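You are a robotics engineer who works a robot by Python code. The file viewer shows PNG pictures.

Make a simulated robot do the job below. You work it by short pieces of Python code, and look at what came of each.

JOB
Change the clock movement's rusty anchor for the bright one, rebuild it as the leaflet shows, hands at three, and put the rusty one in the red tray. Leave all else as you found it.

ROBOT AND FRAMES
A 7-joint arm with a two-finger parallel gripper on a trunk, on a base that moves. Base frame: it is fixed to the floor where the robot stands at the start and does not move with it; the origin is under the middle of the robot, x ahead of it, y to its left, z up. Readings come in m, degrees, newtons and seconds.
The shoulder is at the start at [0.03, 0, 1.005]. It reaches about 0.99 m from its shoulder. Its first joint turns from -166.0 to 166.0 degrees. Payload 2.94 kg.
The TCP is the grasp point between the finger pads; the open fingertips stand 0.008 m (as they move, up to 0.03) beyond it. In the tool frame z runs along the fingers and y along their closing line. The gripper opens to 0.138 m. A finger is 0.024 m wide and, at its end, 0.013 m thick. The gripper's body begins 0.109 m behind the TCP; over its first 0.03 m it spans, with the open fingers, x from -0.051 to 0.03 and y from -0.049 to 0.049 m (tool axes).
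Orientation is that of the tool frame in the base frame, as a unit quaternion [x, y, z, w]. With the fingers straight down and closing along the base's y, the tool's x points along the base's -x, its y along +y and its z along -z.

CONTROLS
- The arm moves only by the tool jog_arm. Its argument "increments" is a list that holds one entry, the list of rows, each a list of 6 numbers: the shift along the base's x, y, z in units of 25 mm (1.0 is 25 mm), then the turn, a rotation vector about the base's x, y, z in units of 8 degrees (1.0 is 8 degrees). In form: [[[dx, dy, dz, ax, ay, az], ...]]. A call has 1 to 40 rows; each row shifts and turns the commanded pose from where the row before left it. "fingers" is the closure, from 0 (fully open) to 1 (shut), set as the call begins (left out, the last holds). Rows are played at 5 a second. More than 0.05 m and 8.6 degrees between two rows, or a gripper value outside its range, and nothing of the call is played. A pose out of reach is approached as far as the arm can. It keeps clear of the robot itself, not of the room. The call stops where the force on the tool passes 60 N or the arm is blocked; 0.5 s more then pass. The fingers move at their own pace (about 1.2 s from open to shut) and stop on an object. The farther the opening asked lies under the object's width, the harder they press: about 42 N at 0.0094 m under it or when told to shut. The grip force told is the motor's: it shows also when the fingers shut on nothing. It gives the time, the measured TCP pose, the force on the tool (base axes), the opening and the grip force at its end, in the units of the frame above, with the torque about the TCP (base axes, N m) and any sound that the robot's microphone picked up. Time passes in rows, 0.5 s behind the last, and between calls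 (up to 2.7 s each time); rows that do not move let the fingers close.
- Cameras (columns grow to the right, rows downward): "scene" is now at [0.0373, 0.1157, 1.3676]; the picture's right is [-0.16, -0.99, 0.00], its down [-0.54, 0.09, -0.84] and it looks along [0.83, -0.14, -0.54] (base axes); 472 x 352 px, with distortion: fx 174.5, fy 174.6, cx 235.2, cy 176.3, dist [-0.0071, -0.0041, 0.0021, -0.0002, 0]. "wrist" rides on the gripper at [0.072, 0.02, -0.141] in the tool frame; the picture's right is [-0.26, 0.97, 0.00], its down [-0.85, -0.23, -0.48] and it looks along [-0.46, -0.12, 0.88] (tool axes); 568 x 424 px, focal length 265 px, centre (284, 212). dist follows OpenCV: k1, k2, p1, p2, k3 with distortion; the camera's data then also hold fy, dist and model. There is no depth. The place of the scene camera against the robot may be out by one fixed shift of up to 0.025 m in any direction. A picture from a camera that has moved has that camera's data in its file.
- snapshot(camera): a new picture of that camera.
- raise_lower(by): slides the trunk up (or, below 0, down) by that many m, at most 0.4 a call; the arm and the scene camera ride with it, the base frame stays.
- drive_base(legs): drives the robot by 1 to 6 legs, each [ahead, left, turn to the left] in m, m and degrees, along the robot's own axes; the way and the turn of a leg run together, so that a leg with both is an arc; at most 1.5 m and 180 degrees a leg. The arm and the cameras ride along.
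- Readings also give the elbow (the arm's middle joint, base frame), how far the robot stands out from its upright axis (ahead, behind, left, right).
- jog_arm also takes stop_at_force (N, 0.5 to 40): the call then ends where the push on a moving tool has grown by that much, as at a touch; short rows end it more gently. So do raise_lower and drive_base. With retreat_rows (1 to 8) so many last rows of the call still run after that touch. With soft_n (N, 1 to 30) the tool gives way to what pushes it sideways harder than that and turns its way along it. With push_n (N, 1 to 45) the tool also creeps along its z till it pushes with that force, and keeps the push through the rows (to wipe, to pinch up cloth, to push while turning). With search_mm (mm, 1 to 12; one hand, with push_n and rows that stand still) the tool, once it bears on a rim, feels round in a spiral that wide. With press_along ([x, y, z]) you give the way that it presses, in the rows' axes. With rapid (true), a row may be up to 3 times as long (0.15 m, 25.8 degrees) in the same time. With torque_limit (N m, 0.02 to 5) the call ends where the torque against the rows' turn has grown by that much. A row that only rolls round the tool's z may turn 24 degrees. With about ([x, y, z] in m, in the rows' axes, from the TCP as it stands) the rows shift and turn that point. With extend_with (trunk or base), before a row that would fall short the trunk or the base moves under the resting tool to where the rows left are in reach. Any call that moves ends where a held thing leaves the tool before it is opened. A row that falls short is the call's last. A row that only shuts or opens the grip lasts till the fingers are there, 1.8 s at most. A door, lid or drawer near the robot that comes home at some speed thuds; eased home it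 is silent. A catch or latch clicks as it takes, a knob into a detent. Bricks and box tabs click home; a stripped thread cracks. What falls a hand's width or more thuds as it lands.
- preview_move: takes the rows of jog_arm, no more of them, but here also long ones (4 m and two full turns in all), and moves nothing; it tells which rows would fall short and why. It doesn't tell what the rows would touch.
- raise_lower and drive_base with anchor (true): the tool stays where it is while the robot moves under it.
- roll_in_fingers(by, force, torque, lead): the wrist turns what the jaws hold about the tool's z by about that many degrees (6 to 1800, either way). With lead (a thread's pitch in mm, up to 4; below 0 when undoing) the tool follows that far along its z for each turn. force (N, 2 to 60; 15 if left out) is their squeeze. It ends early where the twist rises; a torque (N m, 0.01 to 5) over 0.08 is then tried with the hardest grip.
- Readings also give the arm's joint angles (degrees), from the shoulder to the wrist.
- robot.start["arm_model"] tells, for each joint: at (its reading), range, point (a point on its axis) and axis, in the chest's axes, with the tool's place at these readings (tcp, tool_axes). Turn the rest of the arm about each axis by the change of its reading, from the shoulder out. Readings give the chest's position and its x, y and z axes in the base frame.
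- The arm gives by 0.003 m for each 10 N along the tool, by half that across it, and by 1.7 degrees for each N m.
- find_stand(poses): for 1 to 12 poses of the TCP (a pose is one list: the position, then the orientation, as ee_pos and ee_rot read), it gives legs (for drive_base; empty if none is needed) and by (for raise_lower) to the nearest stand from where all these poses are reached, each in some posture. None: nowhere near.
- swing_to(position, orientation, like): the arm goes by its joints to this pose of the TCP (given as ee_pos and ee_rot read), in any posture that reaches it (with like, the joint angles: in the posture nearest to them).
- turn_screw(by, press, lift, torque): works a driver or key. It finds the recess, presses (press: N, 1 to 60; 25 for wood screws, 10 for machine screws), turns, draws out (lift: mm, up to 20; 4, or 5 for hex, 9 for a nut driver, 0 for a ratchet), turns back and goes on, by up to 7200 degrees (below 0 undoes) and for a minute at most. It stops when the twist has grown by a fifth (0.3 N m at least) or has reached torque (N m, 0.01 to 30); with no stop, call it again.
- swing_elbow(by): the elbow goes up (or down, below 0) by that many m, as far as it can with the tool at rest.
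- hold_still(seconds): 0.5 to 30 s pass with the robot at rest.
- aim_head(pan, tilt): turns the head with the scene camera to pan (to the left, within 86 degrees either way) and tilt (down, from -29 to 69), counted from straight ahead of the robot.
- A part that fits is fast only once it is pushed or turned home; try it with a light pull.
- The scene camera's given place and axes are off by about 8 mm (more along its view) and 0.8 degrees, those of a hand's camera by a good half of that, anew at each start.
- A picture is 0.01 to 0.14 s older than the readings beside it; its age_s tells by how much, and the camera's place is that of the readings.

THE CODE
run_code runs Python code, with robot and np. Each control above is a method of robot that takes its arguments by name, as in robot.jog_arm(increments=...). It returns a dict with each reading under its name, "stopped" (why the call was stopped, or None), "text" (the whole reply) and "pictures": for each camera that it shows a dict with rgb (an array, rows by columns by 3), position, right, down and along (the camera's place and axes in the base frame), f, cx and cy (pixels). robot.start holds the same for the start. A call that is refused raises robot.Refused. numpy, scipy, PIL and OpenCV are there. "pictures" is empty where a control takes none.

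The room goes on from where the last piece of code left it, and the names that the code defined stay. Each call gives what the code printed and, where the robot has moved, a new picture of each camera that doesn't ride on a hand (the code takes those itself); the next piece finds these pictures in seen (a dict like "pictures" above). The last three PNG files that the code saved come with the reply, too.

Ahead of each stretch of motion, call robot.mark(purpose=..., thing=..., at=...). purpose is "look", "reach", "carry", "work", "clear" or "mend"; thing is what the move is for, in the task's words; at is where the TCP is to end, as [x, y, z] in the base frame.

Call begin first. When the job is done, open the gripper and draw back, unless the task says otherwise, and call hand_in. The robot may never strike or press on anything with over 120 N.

Request:
begin()

```text
The code runs in /workdir/runs/start0.
time: 0.0
ee_pos: [0.3768, 0.2148, 1.0315]
ee_rot: [0.0, 1.0, 0.001, -0.001]
contact_force: [-0.4, -0.3, 0.6]
torque: [-0.01, 0.01, -0.02]
grip_width: 0.1378
finger_force: 0.0
joint angles: [-27.7, 4.1, 4.3, 101.0, -0.3, 74.9, 32.0]
elbow: [0.084, 0.0293, 1.3617]
trunk travel left (down, up): [-0.225, 0.229]
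robot x, y, heading: [-0.0003, -0.0013, 0.4]
stands out: [0.427, 0.283, 0.307, 0.283]
chest position: [0.0, -0.0006, 1.0043]
chest axes: [[1.0, 0.0, 0.0], [0.0, 1.0, 0.0], [0.0, 0.0, 1.0]]
head pan, tilt: [-9.4, 32.9]
at 0 s; pictures: scene
```

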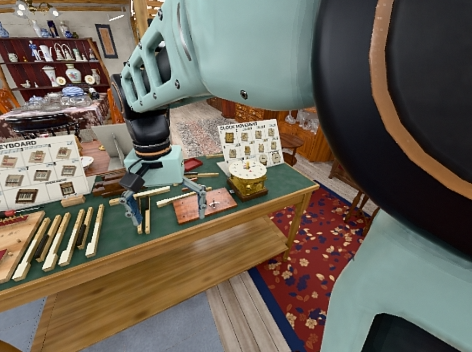

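```python
from PIL import Image
import cv2, json
print(robot.start.keys())
print(robot.start['arm_model'])
s=robot.snapshot(camera='scene'); w=robot.snapshot(camera='wrist')
print(s['text']); print(w['text'])
def save(p,name,scale=3,crop=None):
    im=Image.fromarray(np.asarray(p['rgb'] if isinstance(p,dict) else p).astype(np.uint8))
    if crop: im=im.crop(crop)
    im=im.resize((int(im.width*scale),int(im.height*scale)),Image.LANCZOS); im.save(name)
save(s['pictures']['scene'],'s.png',3); save(w['pictures']['wrist'],'w.png',2.5)
print({k:v for k,v in s['pictures']['scene'].items() if k!='rgb'})
print({k:v for k,v in w['pictures']['wrist'].items() if k!='rgb'})
```

```text
dict_keys(['stopped', 'text', 'time', 'ee_pos', 'ee_rot', 'contact_force', 'torque', 'grip_width', 'finger_force', 'joint angles', 'elbow', 'trunk travel left (down, up)', 'robot x, y, heading', 'stands out', 'chest position', 'chest axes', 'head pan, tilt', 'pictures', 'arm_model'])
{'at': [-27.66, 4.11, 4.25, 101.03, -0.29, 74.86, 31.97], 'range': [[-164.0, 164.0], [-84.0, 118.0], [-147.0, 147.0], [2.0, 147.0], [-164.0, 164.0], [-115.0, 115.0], [-172.0, 172.0]], 'point': [[0.03, 0.0, -0.14], [0.03, 0.0, 0.0], [0.0369, 0.0036, 0.1077], [0.0818, 0.03, 0.3566], [0.1812, 0.0919, 0.3604], [0.3761, 0.2135, 0.2983], [0.3761, 0.2136, 0.2283]], 'axis': [[0.0, 0.0, -1.0], [-0.4642, 0.8857, 0.0], [0.0635, 0.0333, 0.9974], [-0.5285, 0.8489, 0.0053], [0.8188, 0.5113, -0.261], [-0.5296, 0.8482, 0.0003], [0.0, 0.0004, -1.0]], 'slides': [False, False, False, False, False, False, False], 'tcp': [0.376, 0.2137, 0.0263], 'tool_axes': [[-1.0, -0.0001, 0.0], [-0.0001, 1.0, 0.0004], [0.0, 0.0004, -1.0]]}
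taken
taken
{'position': array([0.0373, 0.1157, 1.3676]), 'right': array([-0.1628, -0.9867,  0.    ]), 'down': array([-0.5359,  0.0884, -0.8397]), 'along': array([ 0.8285, -0.1367, -0.5431]), 'f': 174.5, 'cx': 235.2, 'cy': 176.3, 'fy': 174.6, 'dist': array([-0.0071, -0.0041,  0.0021, -0.0002,  0.    ]), 'model': 'radial', 'age_s': 0.048}
{'position': array([0.3028, 0.2331, 1.1731]), 'right': array([ 2.616e-01,  9.652e-01, -1.000e-04]), 'down': array([ 0.8487, -0.2299,  0.4763]), 'along': array([ 0.4597, -0.1246, -0.8793]), 'f': 265.4, 'cx': 284.0, 'cy': 212.0, 'age_s': 0.049}
at 0 s; pictures: s.png, w.png
```

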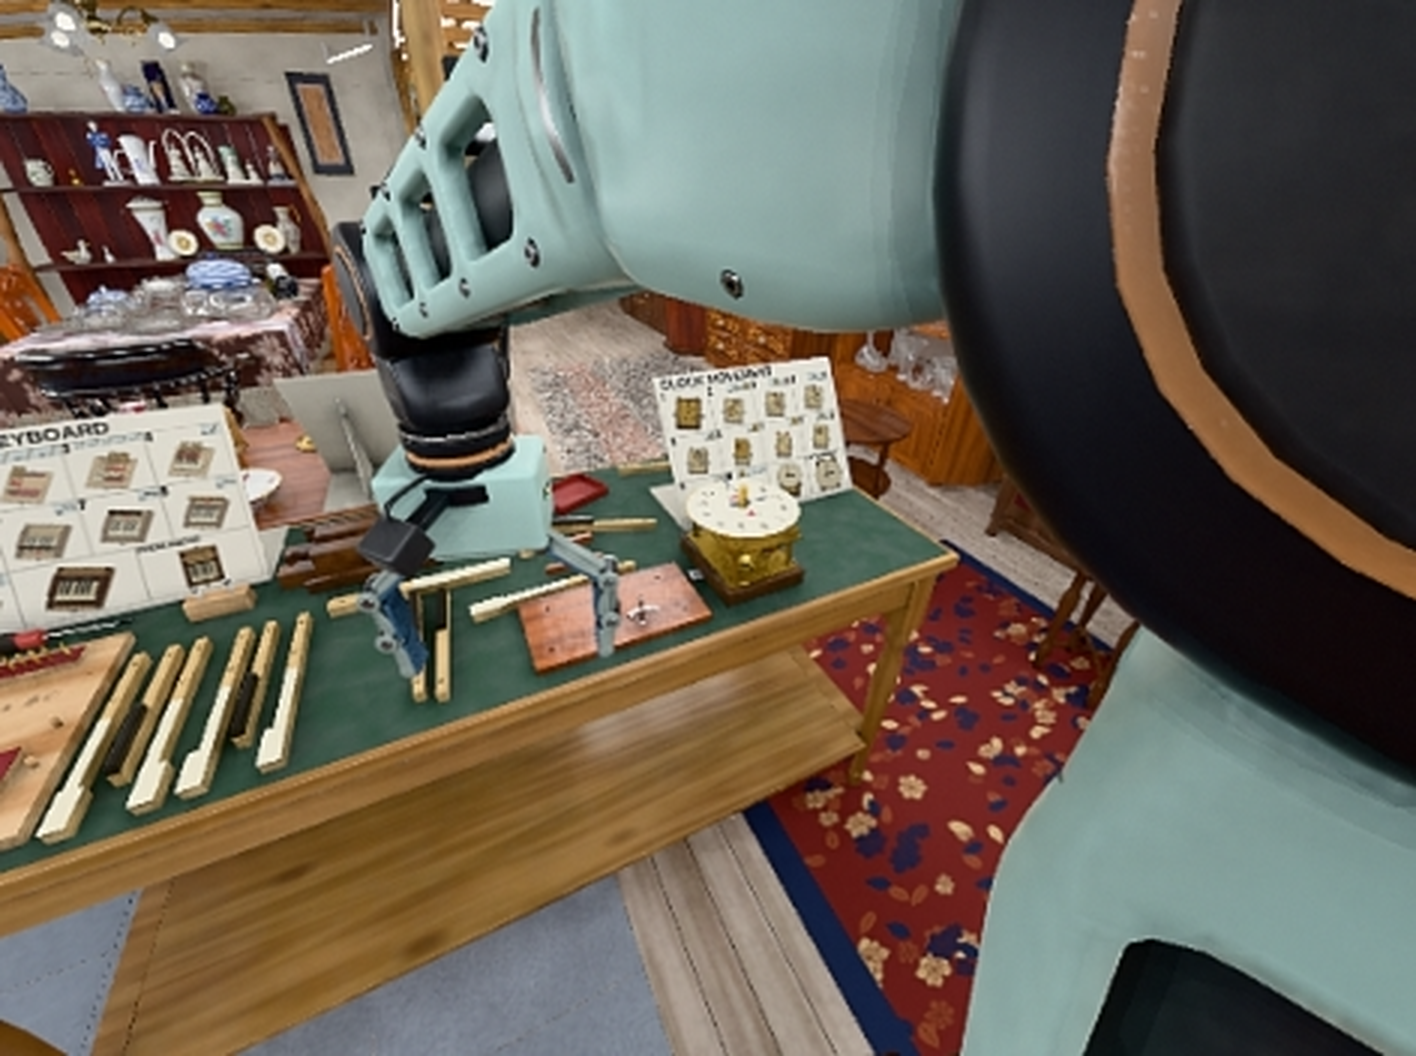

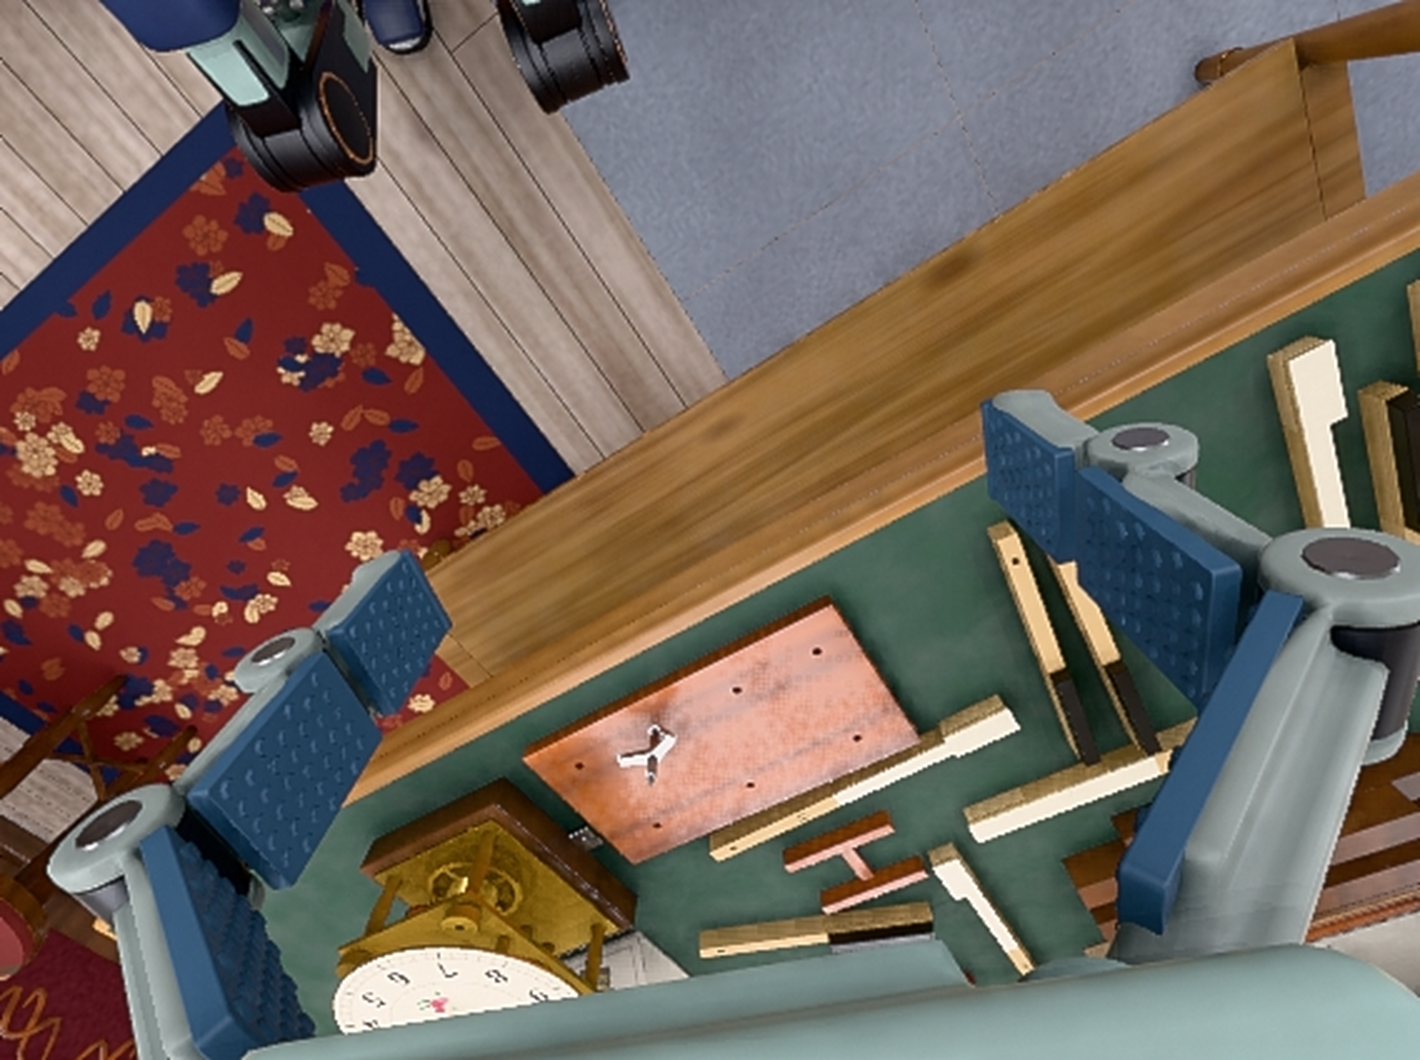

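```python
save(s['pictures']['scene'],'s.png',9,(160,105,325,235)); save(w['pictures']['wrist'],'w.png',5,(120,220,400,424))
```

```text
at 0 s; pictures: s.png, w.png
```

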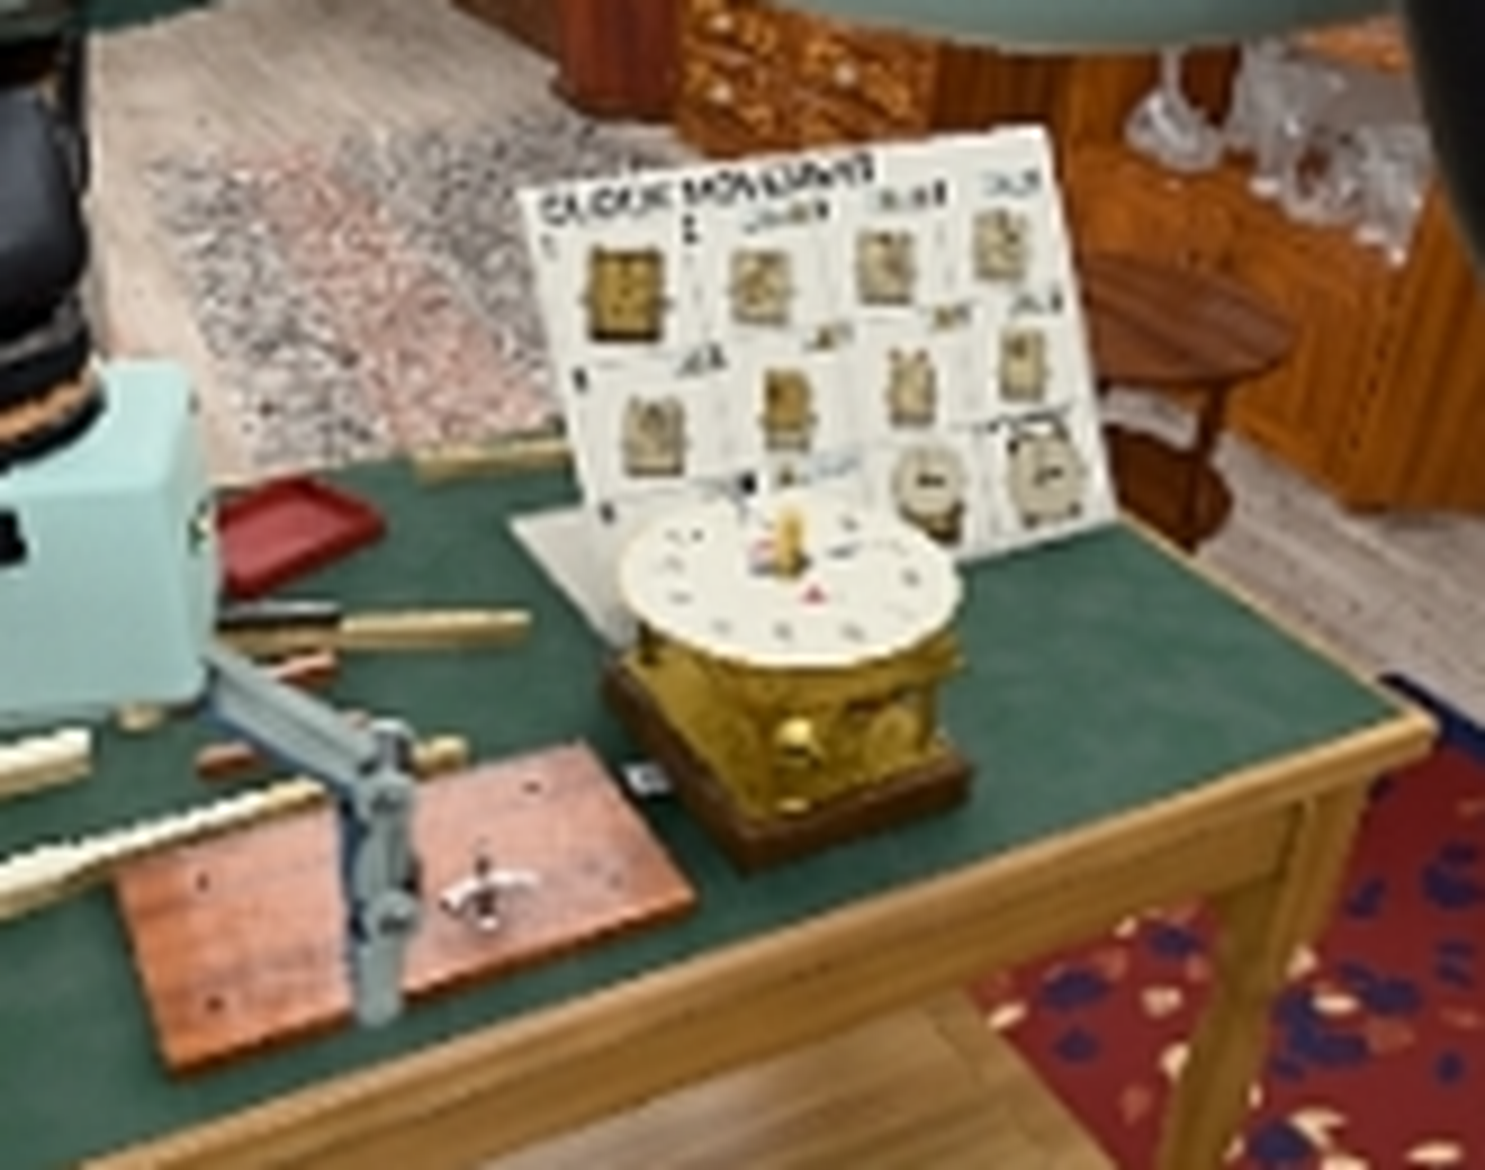

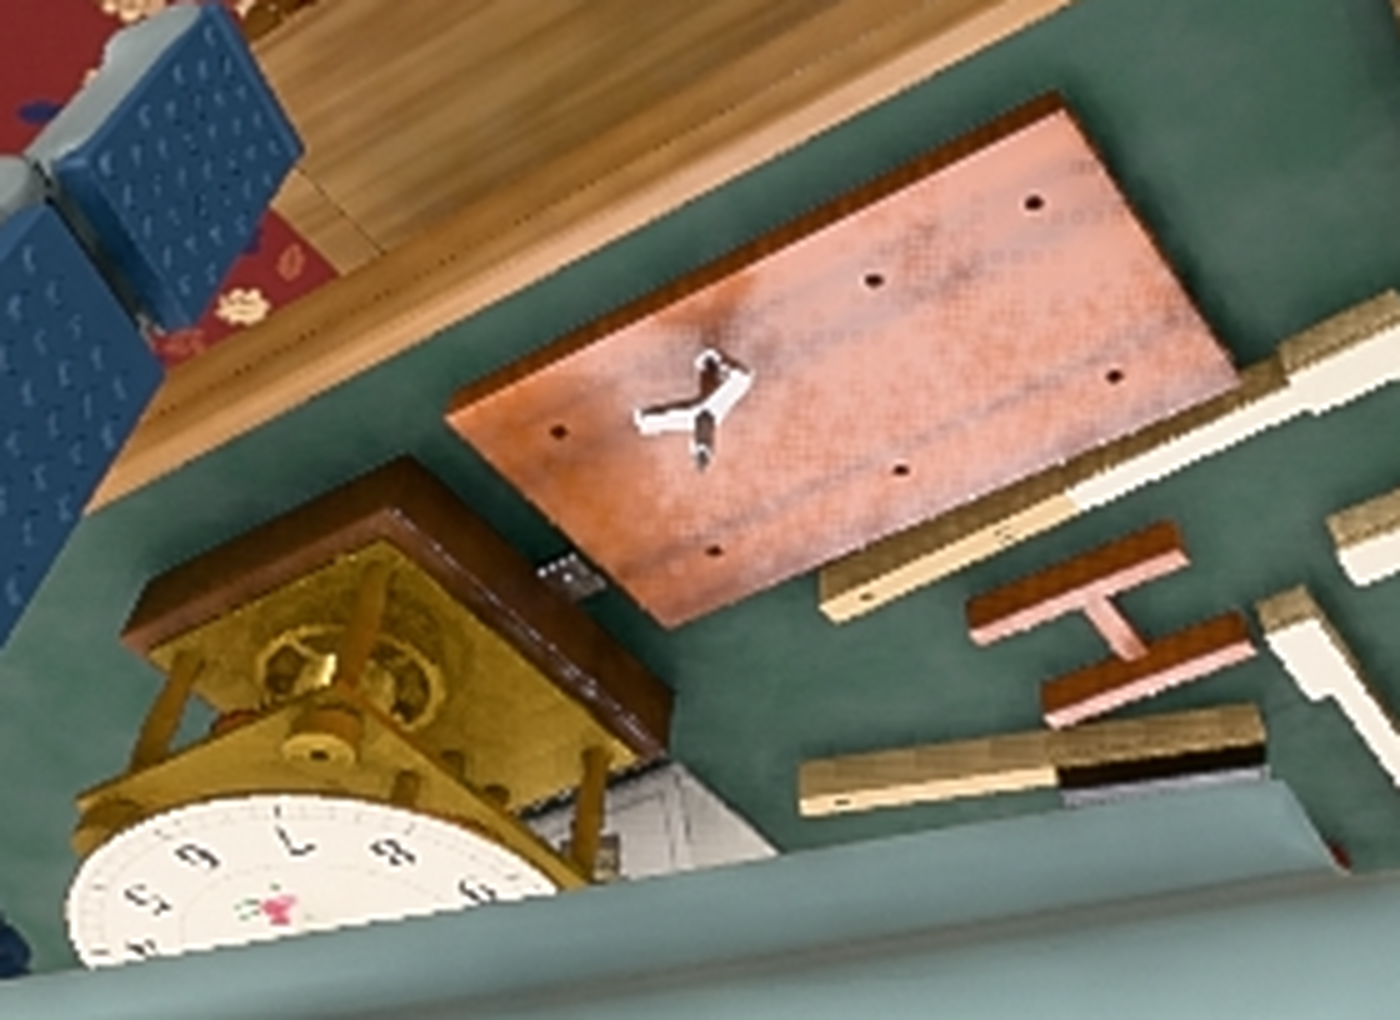

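```python
from scipy.spatial.transform import Rotation as R
from scipy.optimize import least_squares
np.set_printoptions(precision=4,suppress=True,linewidth=150)
def Kof(p): return np.array([[p['f'],0,p['cx']],[0,p.get('fy',p['f']),p['cy']],[0,0,1.]])
def ray(p,u,v):
    if 'dist' in p:
        x,y=cv2.undistortPoints(np.array([[[u,v]]],float),Kof(p),np.array(p['dist'],float))[0,0]
    else: x,y=(u-p['cx'])/p['f'],(v-p['cy'])/p['f']
    d=x*np.array(p['right'])+y*np.array(p['down'])+np.array(p['along'])
    return np.array(p['position']),d/np.linalg.norm(d)
def proj(p,P):
    P=np.atleast_2d(np.array(P,float))-p['position']
    M=np.array([p['right'],p['down'],p['along']]); c=P@M.T
    if 'dist' in p:
        return cv2.projectPoints(c,np.zeros(3),np.zeros(3),Kof(p),np.array(p['dist'],float))[0][:,0]
    return np.c_[p['cx']+p['f']*c[:,0]/c[:,2],p['cy']+p['f']*c[:,1]/c[:,2]]
def tri(obs):
    A=np.zeros((3,3));b=np.zeros(3);rs=[]
    for p,u,v in obs:
        o,d=ray(p,u,v);M=np.eye(3)-np.outer(d,d);A+=M;b+=M@o;rs.append((o,M))
    X=np.linalg.solve(A,b)
    return X,[round(float(np.linalg.norm(M@(X-o))),4) for o,M in rs]
def onz(p,u,v,z):
    o,d=ray(p,u,v);return o+d*(z-o[2])/d[2]
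S0=s['pictures']['scene'];W0=w['pictures']['wrist']
sc=lambda x,y:(S0,160+x/9,105+y/9)
wc=lambda x,y:(W0,120+x/5,220+y/5)
for n,a,b in [('board near left',(172,1065),(1063,108)),('board near right',(695,895),(447,415)),('board far right',(582,742),(670,628)),('hole nl',(213,1003),(1033,203)),('hole fl',(203,881),(1114,377)),('hole fr',(532,787),(714,551)),('base corner top',(750,838),(392,507)),('base corner r',(972,765),(122,635)),('red',(813,594),(278,908)),('anchor tip',(483,860),(702,465)),('nut',(793,735),(320,752))]:
    print(n,*tri([sc(*a),wc(*b)]))
```

```text
board near left [0.52   0.2457 0.869 ] [0.0047, 0.0047]
board near right [0.6203 0.0101 0.8353] [0.0015, 0.0015]
board far right [0.7451 0.0528 0.8428] [0.0003, 0.0003]
hole nl [0.5434 0.2307 0.8779] [0.0038, 0.0038]
hole fl [0.6067 0.24   0.8891] [0.001, 0.001]
hole fr [0.7029 0.0842 0.8468] [0.0004, 0.0004]
base corner top [ 0.6543 -0.0247  0.8397] [0.0017, 0.0017]
base corner r [ 0.6963 -0.1588  0.8386] [0.0015, 0.0015]
red [ 0.7338 -0.0733  0.9322] [0.0012, 0.0012]
anchor tip [0.6072 0.1131 0.8875] [0.0043, 0.0043]
nut [ 0.6836 -0.049   0.8959] [0.0134, 0.0134]
at 0 s; pictures: none, as the robot has not moved
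```

```python
for z in (0.80,0.82,0.84):
    print('z',z)
    for n,a in [('edge1',(345,800)),('edge2',(1420,240)),('boardNL',(831,606)),('boardNR',(524,759)),('boardFR',(635,864))]:
        print('  w',n,onz(W0,a[0]/2.5,a[1]/2.5,z))
    for n,a in [('edge1',(0,878)),('edge2',(950,556)),('boardNL',(537,669)),('boardNR',(711,614)),('boardFR',(674,562)),('leaf BR',(853,487)),('leaf BL',(690,530)),('tray',(577,492)),('faredge',(600,470))]:
        print('  s',n,onz(S0,a[0]/3,a[1]/3,z))
```

```text
z 0.8
  w edge1 [ 0.6627 -0.1747  0.8   ]
  w edge2 [0.4293 0.5791 0.8   ]
  w boardNL [0.5763 0.2444 0.8   ]
  w boardNR [ 0.6573 -0.0146  0.8   ]
  w boardFR [0.803  0.0292 0.8   ]
  s edge1 [0.3859 0.7774 0.8   ]
  s edge2 [ 0.7391 -0.4591  0.8   ]
  s boardNL [0.583  0.2671 0.8   ]
  s boardNR [0.6554 0.005  0.8   ]
  s boardFR [0.8033 0.0476 0.8   ]
  s leaf BR [ 1.0224 -0.3877  0.8   ]
  s leaf BL [0.9043 0.0041 0.8   ]
  s tray [1.1007 0.2325 0.8   ]
  s faredge [1.2038 0.1822 0.8   ]
z 0.82
  w edge1 [ 0.6434 -0.1528  0.82  ]
  w edge2 [0.4225 0.5606 0.82  ]
  w boardNL [0.5617 0.2438 0.82  ]
  w boardNR [ 0.6383 -0.0013  0.82  ]
  w boardFR [0.7762 0.0402 0.82  ]
  s edge1 [0.3736 0.7541 0.82  ]
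  s edge2 [ 0.7144 -0.4388  0.82  ]
  s boardNL [0.5638 0.2618 0.82  ]
  s boardNR [0.6336 0.0089 0.82  ]
  s boardFR [0.7763 0.05   0.82  ]
  s leaf BR [ 0.9877 -0.37    0.82  ]
  s leaf BL [0.8737 0.008  0.82  ]
  s tray [1.0632 0.2284 0.82  ]
  s faredge [1.1627 0.1798 0.82  ]
z 0.84
  w edge1 [ 0.6241 -0.131   0.84  ]
  w edge2 [0.4157 0.542  0.84  ]
  w boardNL [0.547  0.2432 0.84  ]
  w boardNR [0.6193 0.012  0.84  ]
  w boardFR [0.7494 0.0511 0.84  ]
  s edge1 [0.3613 0.7308 0.84  ]
  s edge2 [ 0.6896 -0.4186  0.84  ]
  s boardNL [0.5445 0.2564 0.84  ]
  s boardNR [0.6118 0.0128 0.84  ]
  s boardFR [0.7493 0.0524 0.84  ]
  s leaf BR [ 0.953  -0.3523  0.84  ]
  s leaf BL [0.8432 0.012  0.84  ]
  s tray [1.0257 0.2243 0.84  ]
  s faredge [1.1216 0.1775 0.84  ]
at 0 s; pictures: none, as the robot has not moved
```

```python
robot.mark(purpose='reach',thing='clock movement',at=[0.572,0.139,1.03])
r=robot.drive_base(legs=[[0.2456,-0.2164,16.8]])
print(r['text'])
W1=robot.snapshot(camera='wrist')['pictures']['wrist']; save(W1,'w.png',2.5)
```

```text
time: 2.4
ee_pos: [0.5703, 0.1388, 1.0317]
ee_rot: [-0.15, 0.989, 0.0, -0.001]
contact_force: [0.0, 0.5, 0.3]
torque: [0.01, 0.04, -0.02]
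grip_width: 0.1378
finger_force: 0.1
joint angles: [-27.6, 4.1, 4.2, 101.0, -0.3, 74.9, 31.9]
elbow: [0.3411, -0.1258, 1.3603]
trunk travel left (down, up): [-0.225, 0.229]
robot x, y, heading: [0.2752, -0.1742, 17.4]
stands out: [0.428, 0.283, 0.307, 0.283]
chest position: [0.273, -0.1766, 1.0042]
chest axes: [[0.955, 0.2967, -0.0006], [-0.2967, 0.955, 0.0001], [0.0006, 0.0001, 1.0]]
head pan, tilt: [-9.4, 32.9]
at 2 s; pictures: scene, w.png
```

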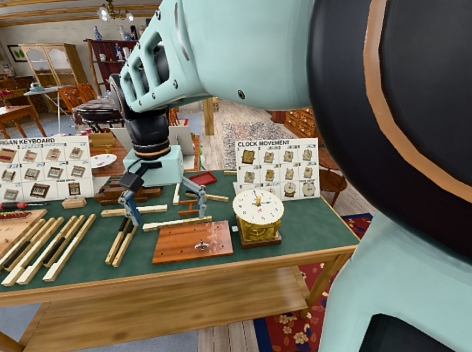

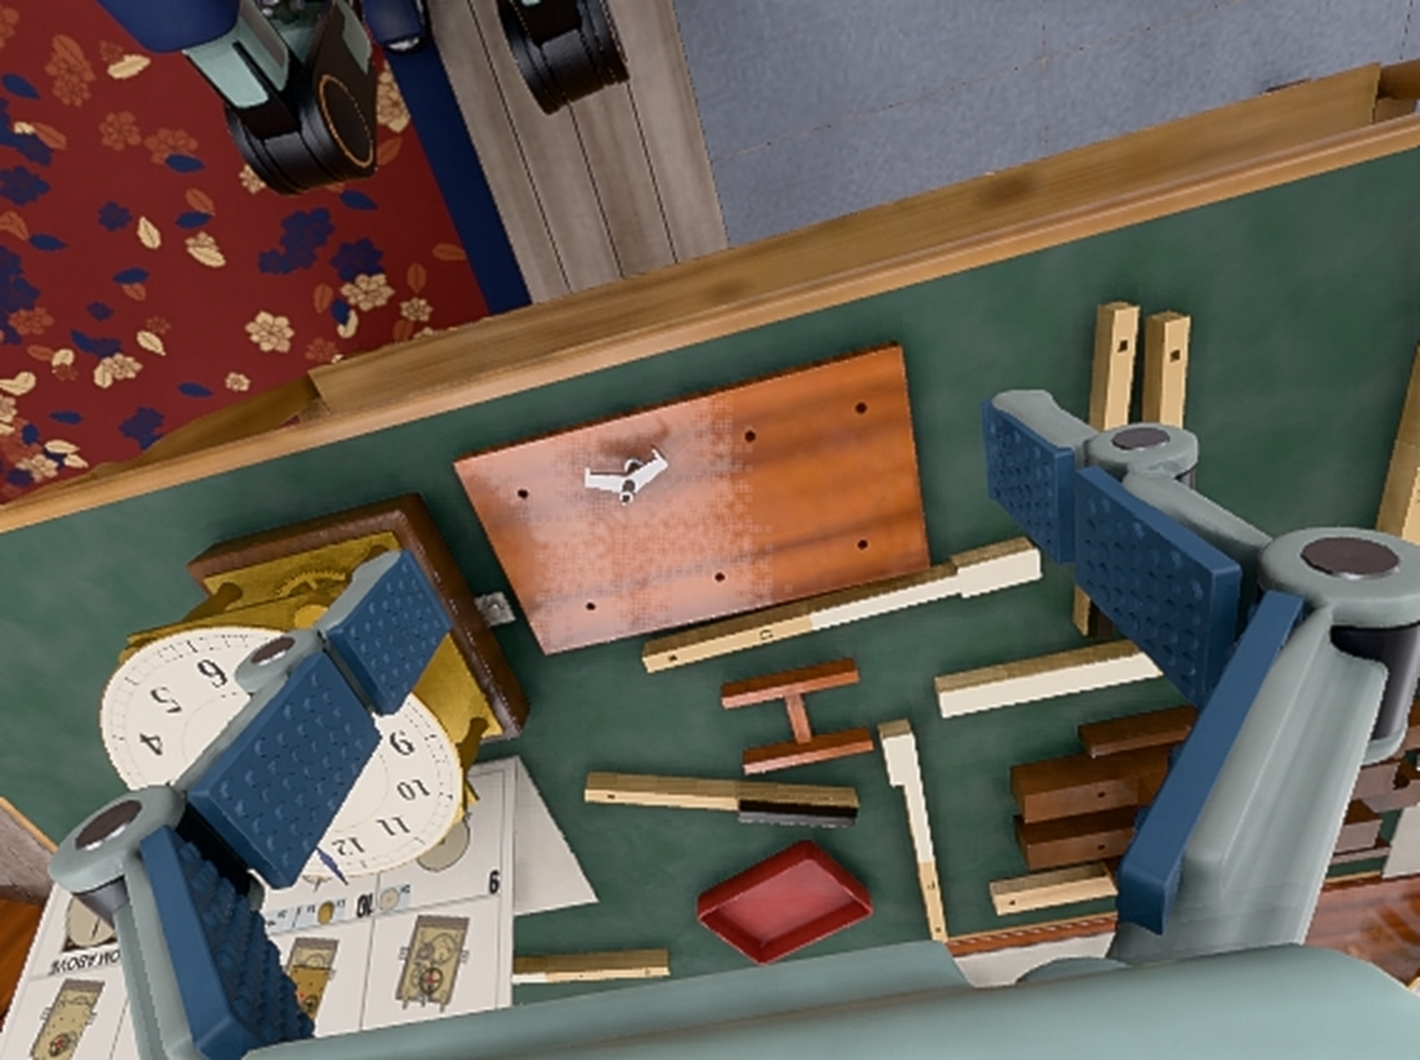

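```python
S1=seen['scene']; save(S1,'s.png',9,(145,130,335,275))
print({k:v for k,v in S1.items() if k!='rgb'})
save(W1,'w.png',5,(0,130,300,424))
for n,a,b in [('NL',(831,606),(903,346)),('NR',(524,759),(454,463)),('FR',(635,864),(545,655)),('h1',(817,651),(861,408)),('h2',(737,690),(750,436)),('h4',(579,766),(523,493)),('h5',(857,738),(862,544)),('h6',(751,785),(720,577)),('h7',(657,825),(590,606)),('tip',(651,783),(626,498)),('key',(733,848),(672,657))]:
    print(n,*tri([(W0,a[0]/2.5,a[1]/2.5),(W1,b[0]/2.5,b[1]/2.5)]))
```

```text
{'position': array([ 0.2752, -0.0558,  1.3676]), 'right': array([ 0.1372, -0.9905,  0.    ]), 'down': array([-0.5385, -0.0746, -0.8393]), 'along': array([ 0.8314,  0.1152, -0.5437]), 'f': 174.5, 'cx': 235.2, 'cy': 176.3, 'fy': 174.6, 'dist': array([-0.0071, -0.0041,  0.0021, -0.0002,  0.    ]), 'model': 'radial', 'age_s': 0.028}
NL [0.5761 0.2445 0.8004] [0.0, 0.0]
NR [ 0.6547 -0.0135  0.8026] [0.0006, 0.0006]
FR [0.8011 0.029  0.8009] [0.001, 0.001]
h1 [0.6135 0.2275 0.7977] [0.0005, 0.0005]
h2 [0.6326 0.1637 0.7991] [0.0007, 0.0007]
h4 [0.673  0.0258 0.8028] [0.0003, 0.0003]
h5 [0.7044 0.2413 0.7984] [0.0008, 0.0008]
h6 [0.7321 0.1502 0.7999] [0.0009, 0.0009]
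h7 [0.7582 0.0627 0.8003] [0.0008, 0.0008]
tip [0.6496 0.096  0.8542] [0.001, 0.001]
key [0.7953 0.1191 0.8064] [0.0008, 0.0008]
at 2 s; pictures: s.png, w.png
```

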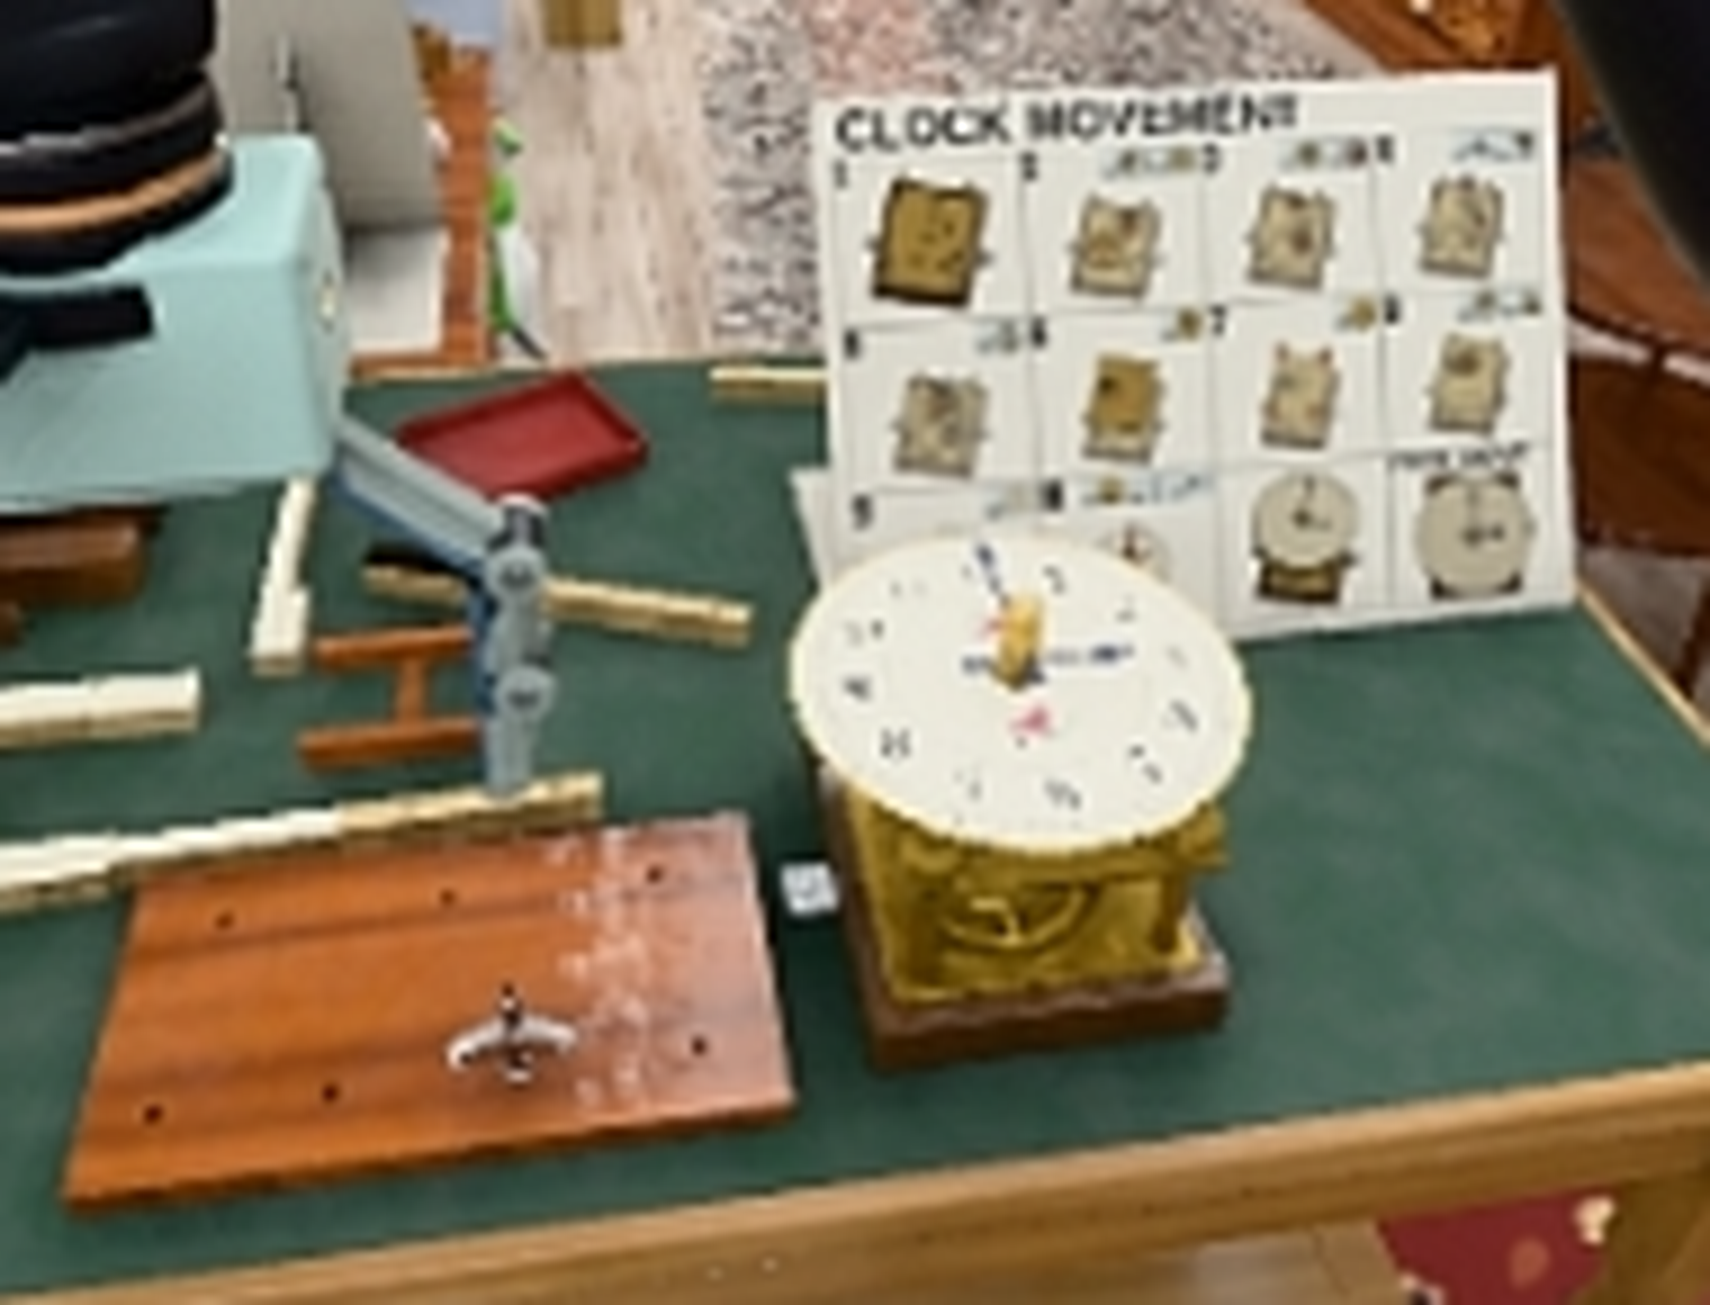

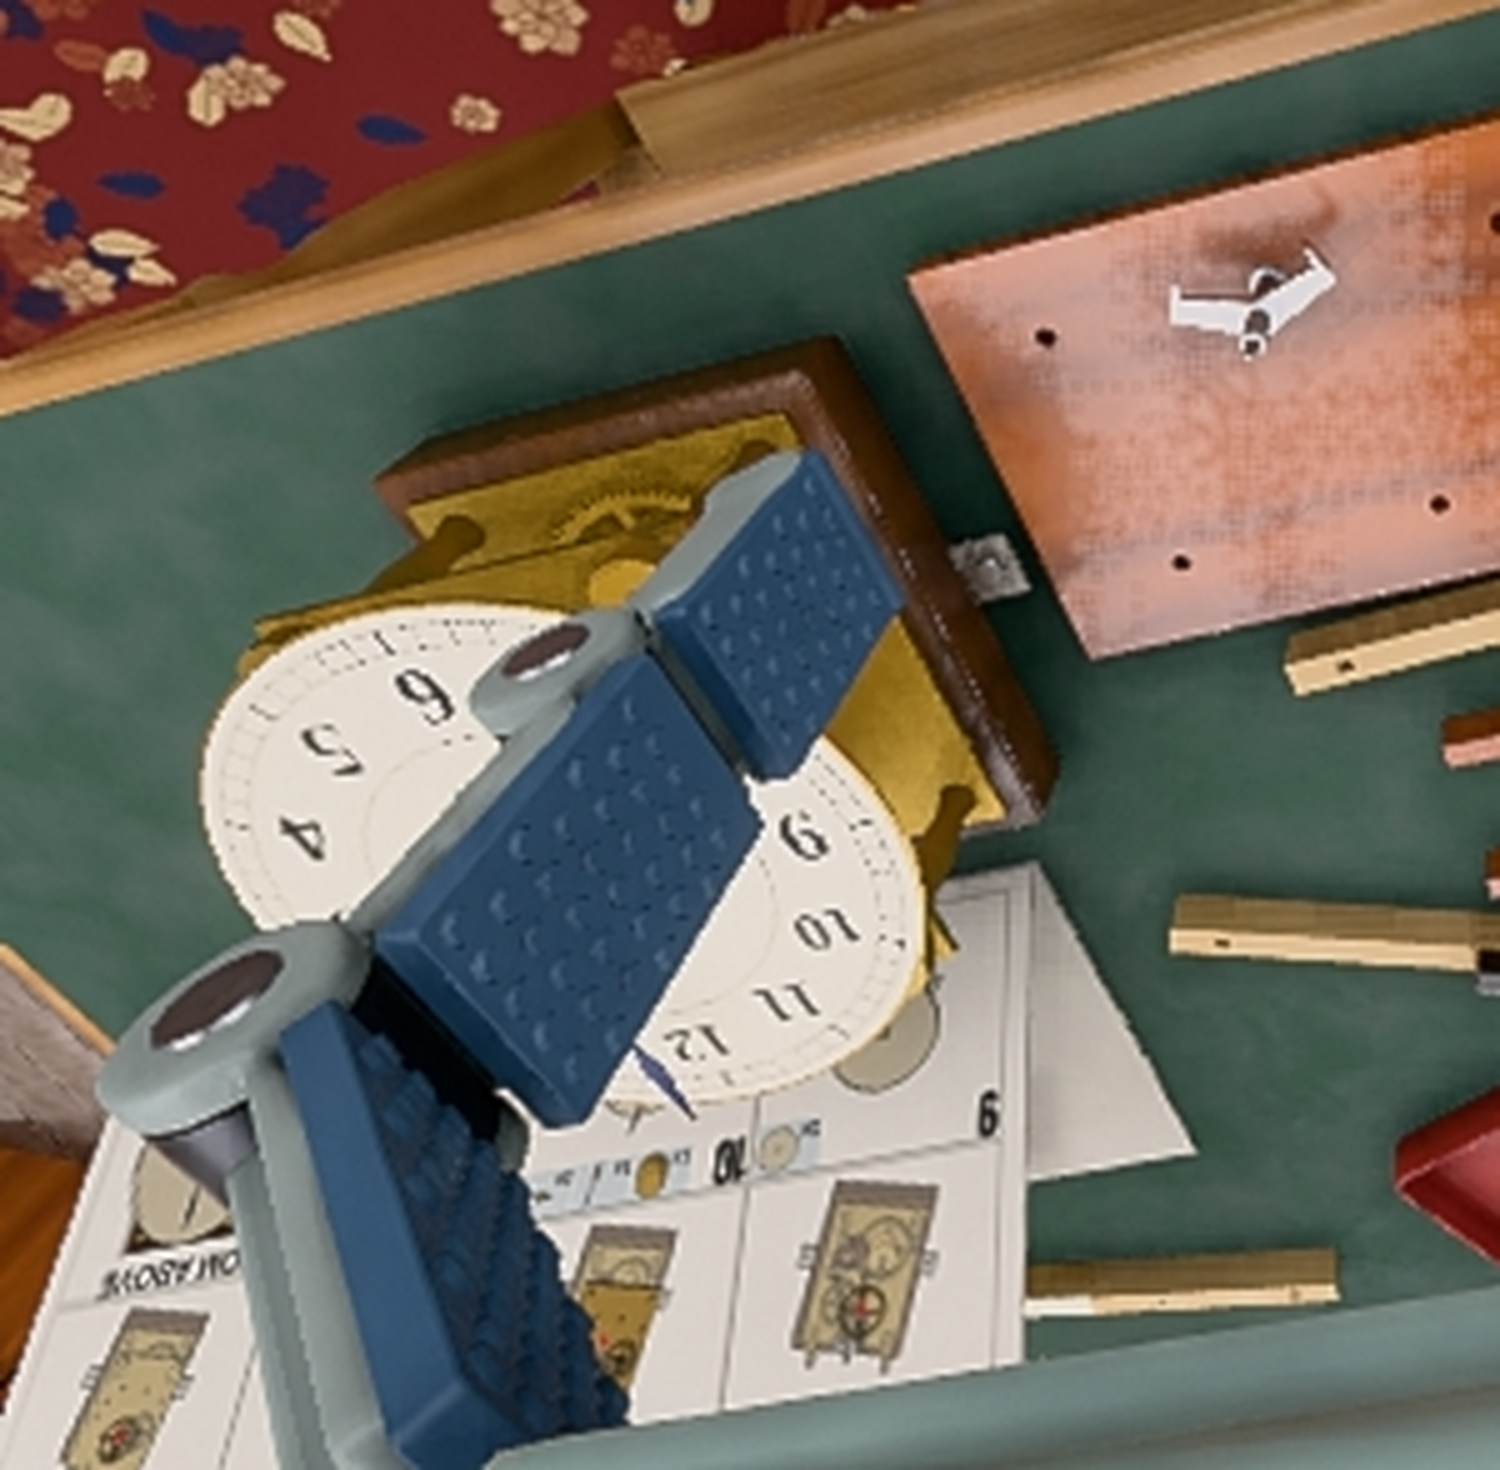

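```python
TH=np.radians(17.0); U=np.array([np.cos(TH),np.sin(TH),0]);V=np.array([-np.sin(TH),np.cos(TH),0]);Z=np.array([0,0,1.])
TB=np.array([U,V,Z])
def T(P): return np.array(P)@TB.T   # base->table coords
def B(P): return np.array(P)@TB     # table->base
s1=lambda x,y:(S1,145+x/9,130+y/9)
w1=lambda x,y:(W1,x/5,130+y/5)
for n,obs in [('leafTL',[sc(519,188),s1(812,100)]),('leafTR',[sc(1045,125),s1(1555,68)]),('leafBR',[sc(1120,520),s1(1580,600)]),
  ('nut',[sc(790,515),s1(1022,603)]),('6',[wc(197,857),w1(425,697)]),('5',[wc(148,900),w1(330,752)]),('9',[wc(478,893),w1(803,835)]),
  ('9panel',[s1(862,512),w1(988,1113)]),('5panel',[s1(940,425),w1(865,1275)]),('boardNR',[sc(695,895),s1(796,1098)]),('boardNL',[sc(172,1065),s1(66,1198)]),
  ('basecorner',[wc(122,635),w1(375,485)]),('basebottom',[wc(408,455),w1(838,337)]),('bp corner',[wc(385,537),w1(787,413)]),('bp corner2',[wc(152,655),w1(408,512)]),('bp3',[wc(632,757),w1(1003,820)]),('bracket',[wc(568,574),w1(990,566)]),('tray',[sc(384,520),s1(648,440)])]:
    X,e=tri(obs);print(n,X,T(X),e)
for a in [(698,905),(808,842),(873,907),(762,962)]: print(T(onz(W1,a[0]/2.5,a[1]/2.5,0.80)))
print(T(r['ee_pos']),T(r['chest position']))
```

```text
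leafTL [1.0439 0.0514 1.0636] [ 1.0133 -0.2561  1.0636] [0.0021, 0.0021]
leafTR [ 1.1784 -0.3552  1.0525] [ 1.0231 -0.6842  1.0525] [0.0017, 0.0017]
leafBR [ 1.0273 -0.3942  0.7922] [ 0.8672 -0.6773  0.7922] [0.0024, 0.0024]
nut [ 0.7811 -0.0715  0.9552] [ 0.7261 -0.2968  0.9552] [0.0016, 0.0016]
6 [ 0.7244 -0.1064  0.9151] [ 0.6616 -0.3135  0.9151] [0.0001, 0.0001]
5 [ 0.7418 -0.1343  0.9169] [ 0.6701 -0.3453  0.9169] [0.0003, 0.0003]
9 [ 0.7662 -0.0185  0.9179] [ 0.7273 -0.2417  0.9179] [0.0008, 0.0008]
9panel [0.9104 0.0068 0.8982] [ 0.8726 -0.2597  0.8982] [0.0007, 0.0007]
5panel [ 0.9485 -0.0284  0.929 ] [ 0.8987 -0.3045  0.929 ] [0.0007, 0.0007]
boardNR [0.6454 0.0035 0.8081] [ 0.6182 -0.1853  0.8081] [0.0026, 0.0026]
boardNL [0.5615 0.26   0.8183] [0.613  0.0845 0.8183] [0.0019, 0.0019]
basecorner [ 0.7269 -0.1883  0.8147] [ 0.6401 -0.3926  0.8147] [0.0001, 0.0001]
basebottom [ 0.6809 -0.044   0.7915] [ 0.6383 -0.2412  0.7915] [0.0003, 0.0003]
bp corner [ 0.693  -0.0505  0.8202] [ 0.6479 -0.2509  0.8202] [0.0004, 0.0004]
bp corner2 [ 0.73   -0.1716  0.8249] [ 0.6479 -0.3776  0.8249] [0.0005, 0.0005]
bp3 [ 0.8616 -0.0055  0.8179] [ 0.8223 -0.2571  0.8179] [0.0007, 0.0007]
bracket [ 0.7675 -0.0063  0.7918] [ 0.7322 -0.2304  0.7918] [0.0004, 0.0004]
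tray [1.0877 0.1627 0.8096] [ 1.0878 -0.1624  0.8096] [0.0005, 0.0005]
[ 1.0834 -0.18    0.8   ]
[ 1.0226 -0.0654  0.8   ]
[ 1.1282 -0.0249  0.8   ]
[ 1.1885 -0.1436  0.8   ]
[ 0.586  -0.034   1.0317] [ 0.2094 -0.2487  1.0042]
at 2 s; pictures: none, as the robot has not moved
```

```python
from scipy.spatial.transform import Slerp
from PIL import ImageDraw
last=r
def cur(): return np.array(last['ee_pos'],float),R.from_quat(last['ee_rot'])
Rtb=R.from_matrix(TB.T)
def ori(yaw=0,tilt=0,roll=0,side=0):
    # table-frame: yaw about up, tilt forward, roll about tool z
    return Rtb*R.from_euler('z',yaw,degrees=True)*R.from_euler('x',side,degrees=True)*R.from_euler('y',-tilt,degrees=True)*R.from_quat([0,1,0,0])*R.from_euler('z',roll,degrees=True)
p0,R0=cur()
CAMp=R0.inv().apply(W1['position']-p0); CAMR=R0.inv().as_matrix()@np.array([W1['right'],W1['down'],W1['along']]).T
print(CAMp,CAMR.T)
def fakecam(pt,Rm):
    M=Rm.as_matrix()@CAMR
    return dict(position=B(pt)+Rm.apply(CAMp),right=M[:,0],down=M[:,1],along=M[:,2],f=265.4,cx=284.,cy=212.)
def rows_for(wps,step=0.03,astep=7.0,start=None,blend=True):
    """wps: list of (table pos, Rotation or None)"""
    p,Rm=cur() if start is None else start
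    P=[p];Rs=[Rm]
    for q,Q in wps: P.append(B(q));Rs.append(Q if Q is not None else Rs[-1])
    rows=[]
    for i in range(1,len(P)):
        d=P[i]-P[i-1];rv=(Rs[i]*Rs[i-1].inv()).as_rotvec(degrees=True)
        st=step[i-1] if isinstance(step,(list,tuple)) else step
        n=max(1,int(np.ceil(max(np.linalg.norm(d)/st,np.linalg.norm(rv)/astep)-1e-6)))
        rows+= [list(d/n/0.025)+list(rv/n/8)]*n
    return [[float(x) for x in r_] for r_ in rows]
def rep(r):
    p,Rm=cur(); e=(Rm*ori().inv()); e=(Rtb.inv()*e*Rtb).as_euler('ZYX',degrees=True)
    print('T',T(p),'ypr',e.round(2),'F',T(r['contact_force']).round(1),'tq',T(r['torque']).round(2),'w',r['grip_width'],'ff',r['finger_force'],'stop',r['stopped'],'j',r['joint angles'])
    ex=[l for l in r['text'].split('\n') if not any(l.startswith(k) for k in ('time','ee_','contact_force','torque:','grip_width','finger_force','joint angles','elbow','trunk travel','robot x','stands','chest','head pan'))]
    if ex: print('   ',ex)
def go(wps,step=0.03,astep=7.0,pad=0,pre=0,**kw):
    global last
    rows=[[0.]*6]*pre+rows_for(wps,step,astep)+[[0.]*6]*pad
    last=robot.jog_arm(increments=[rows],**kw); rep(last); return last
PICS={}
def snap(name,show=True,scale=2.5,rot=True):
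    p=robot.snapshot(camera='wrist')['pictures']['wrist']; p=dict(p); p['tcp'],p['R']=cur(); PICS[name]=p
    if show: save(p,name+'.png',scale)
    return p
TL=np.array([1.005,-0.252,1.062]);TR=np.array([1.005,-0.68,1.062]);BL=np.array([0.84,-0.252,0.79])
nrm=np.cross(BL-TL,TR-TL);nrm/=np.linalg.norm(nrm);print(nrm)
def sim(pt,Rm):
    c=fakecam(pt,Rm);im=Image.fromarray(W1['rgb']).convert('L').convert('RGB');d=ImageDraw.Draw(im)
    for i in range(4):
        for j in range(3):
            q=[TL+(TR-TL)*(0.03+0.235*(i+a))+(BL-TL)*(0.13+0.28*(j+b)) for a,b in((0,0),(1,0),(1,1),(0,1),(0,0))]
            uv=proj(c,B(q));d.line([tuple(x) for x in uv],fill='red');d.text(tuple(uv[:4].mean(0)),str(j*4+i+1),fill='yellow')
    print('tcp dist',np.dot(np.array(pt)-TL,nrm),'cam dist',np.dot(T(c['position'])-TL,nrm),T(c['position']))
    return np.array(im)
ims=[sim([0.875,-0.36,1.02],ori(0,50,-15)),sim([0.875,-0.57,1.01],ori(0,50,-15)),sim([0.86,-0.44,1.03],ori(0,45,-15)),sim([0.84,-0.5,0.96],ori(0,45,-15))]
save(np.vstack([np.hstack(ims[:2]),np.hstack(ims[2:])]),'sim.png',1.2)
```

```text
[ 0.074   0.018  -0.1412] [[-0.2621  0.965  -0.0009]
 [-0.8479 -0.2307 -0.4773]
 [-0.4609 -0.1244  0.8788]]
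[-0.855   0.      0.5186]
tcp dist 0.08936496565336717 cam dist 0.24055510017935505 [ 0.7179 -0.3618  1.0525]
tcp dist 0.08417846571217631 cam dist 0.23536860023816422 [ 0.7179 -0.5718  1.0425]
tcp dist 0.10737626544913906 cam dist 0.2626723967397425 [ 0.7063 -0.4418  1.0761]
tcp dist 0.08817049900024443 cam dist 0.24346663029084786 [ 0.6863 -0.5018  1.0061]
at 2 s; pictures: sim.png
```

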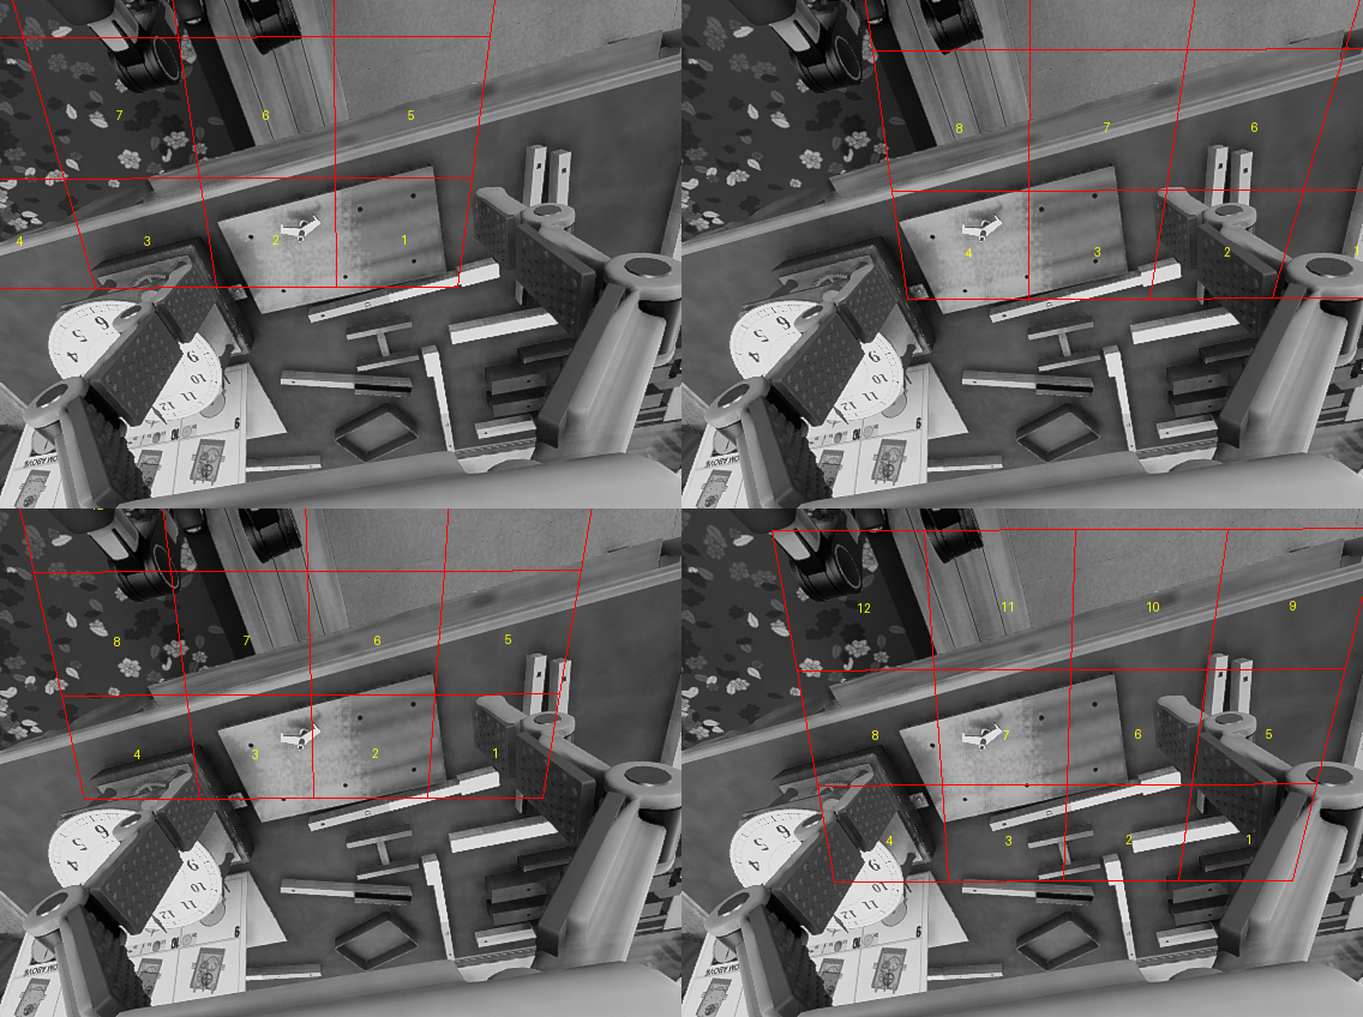

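```python
robot.mark(purpose='look',thing='leaflet',at=list(B([0.895,-0.39,1.02])))
go([([0.72,-0.27,1.04],ori(0,15,-7))],step=0.04)
snap('c0')
go([([0.895,-0.39,1.02],ori(0,50,-15))],step=0.04)
p=snap('l0',show=False); save(p['rgb'][::-1,::-1],'l0.png',3)
```

```text
T [ 0.7186 -0.2699  1.0413] ypr [  7.42 -14.8   -1.68] F [-0.9 -0.2 -0.9] tq [ 0.01 -0.08 -0.01] w 0.1378 ff 0.1 stop None j [-7.5, 4.8, -11.6, 100.3, 2.5, 60.3, -11.9]
    ["joints allow a turn about the tool's z of: [180.0, -160.0]"]
T [ 0.8954 -0.3893  1.0176] ypr [ 22.39 -47.9  -17.28] F [-0.  -0.4 -0.9] tq [0.   0.01 0.02] w 0.1378 ff 0.1 stop None j [20.8, 18.7, 4.1, 100.8, 45.5, 16.4, -71.0]
    ["joints allow a turn about the tool's z of: [260.0, -190.0]"]
at 6 s; pictures: scene, c0.png, l0.png
```

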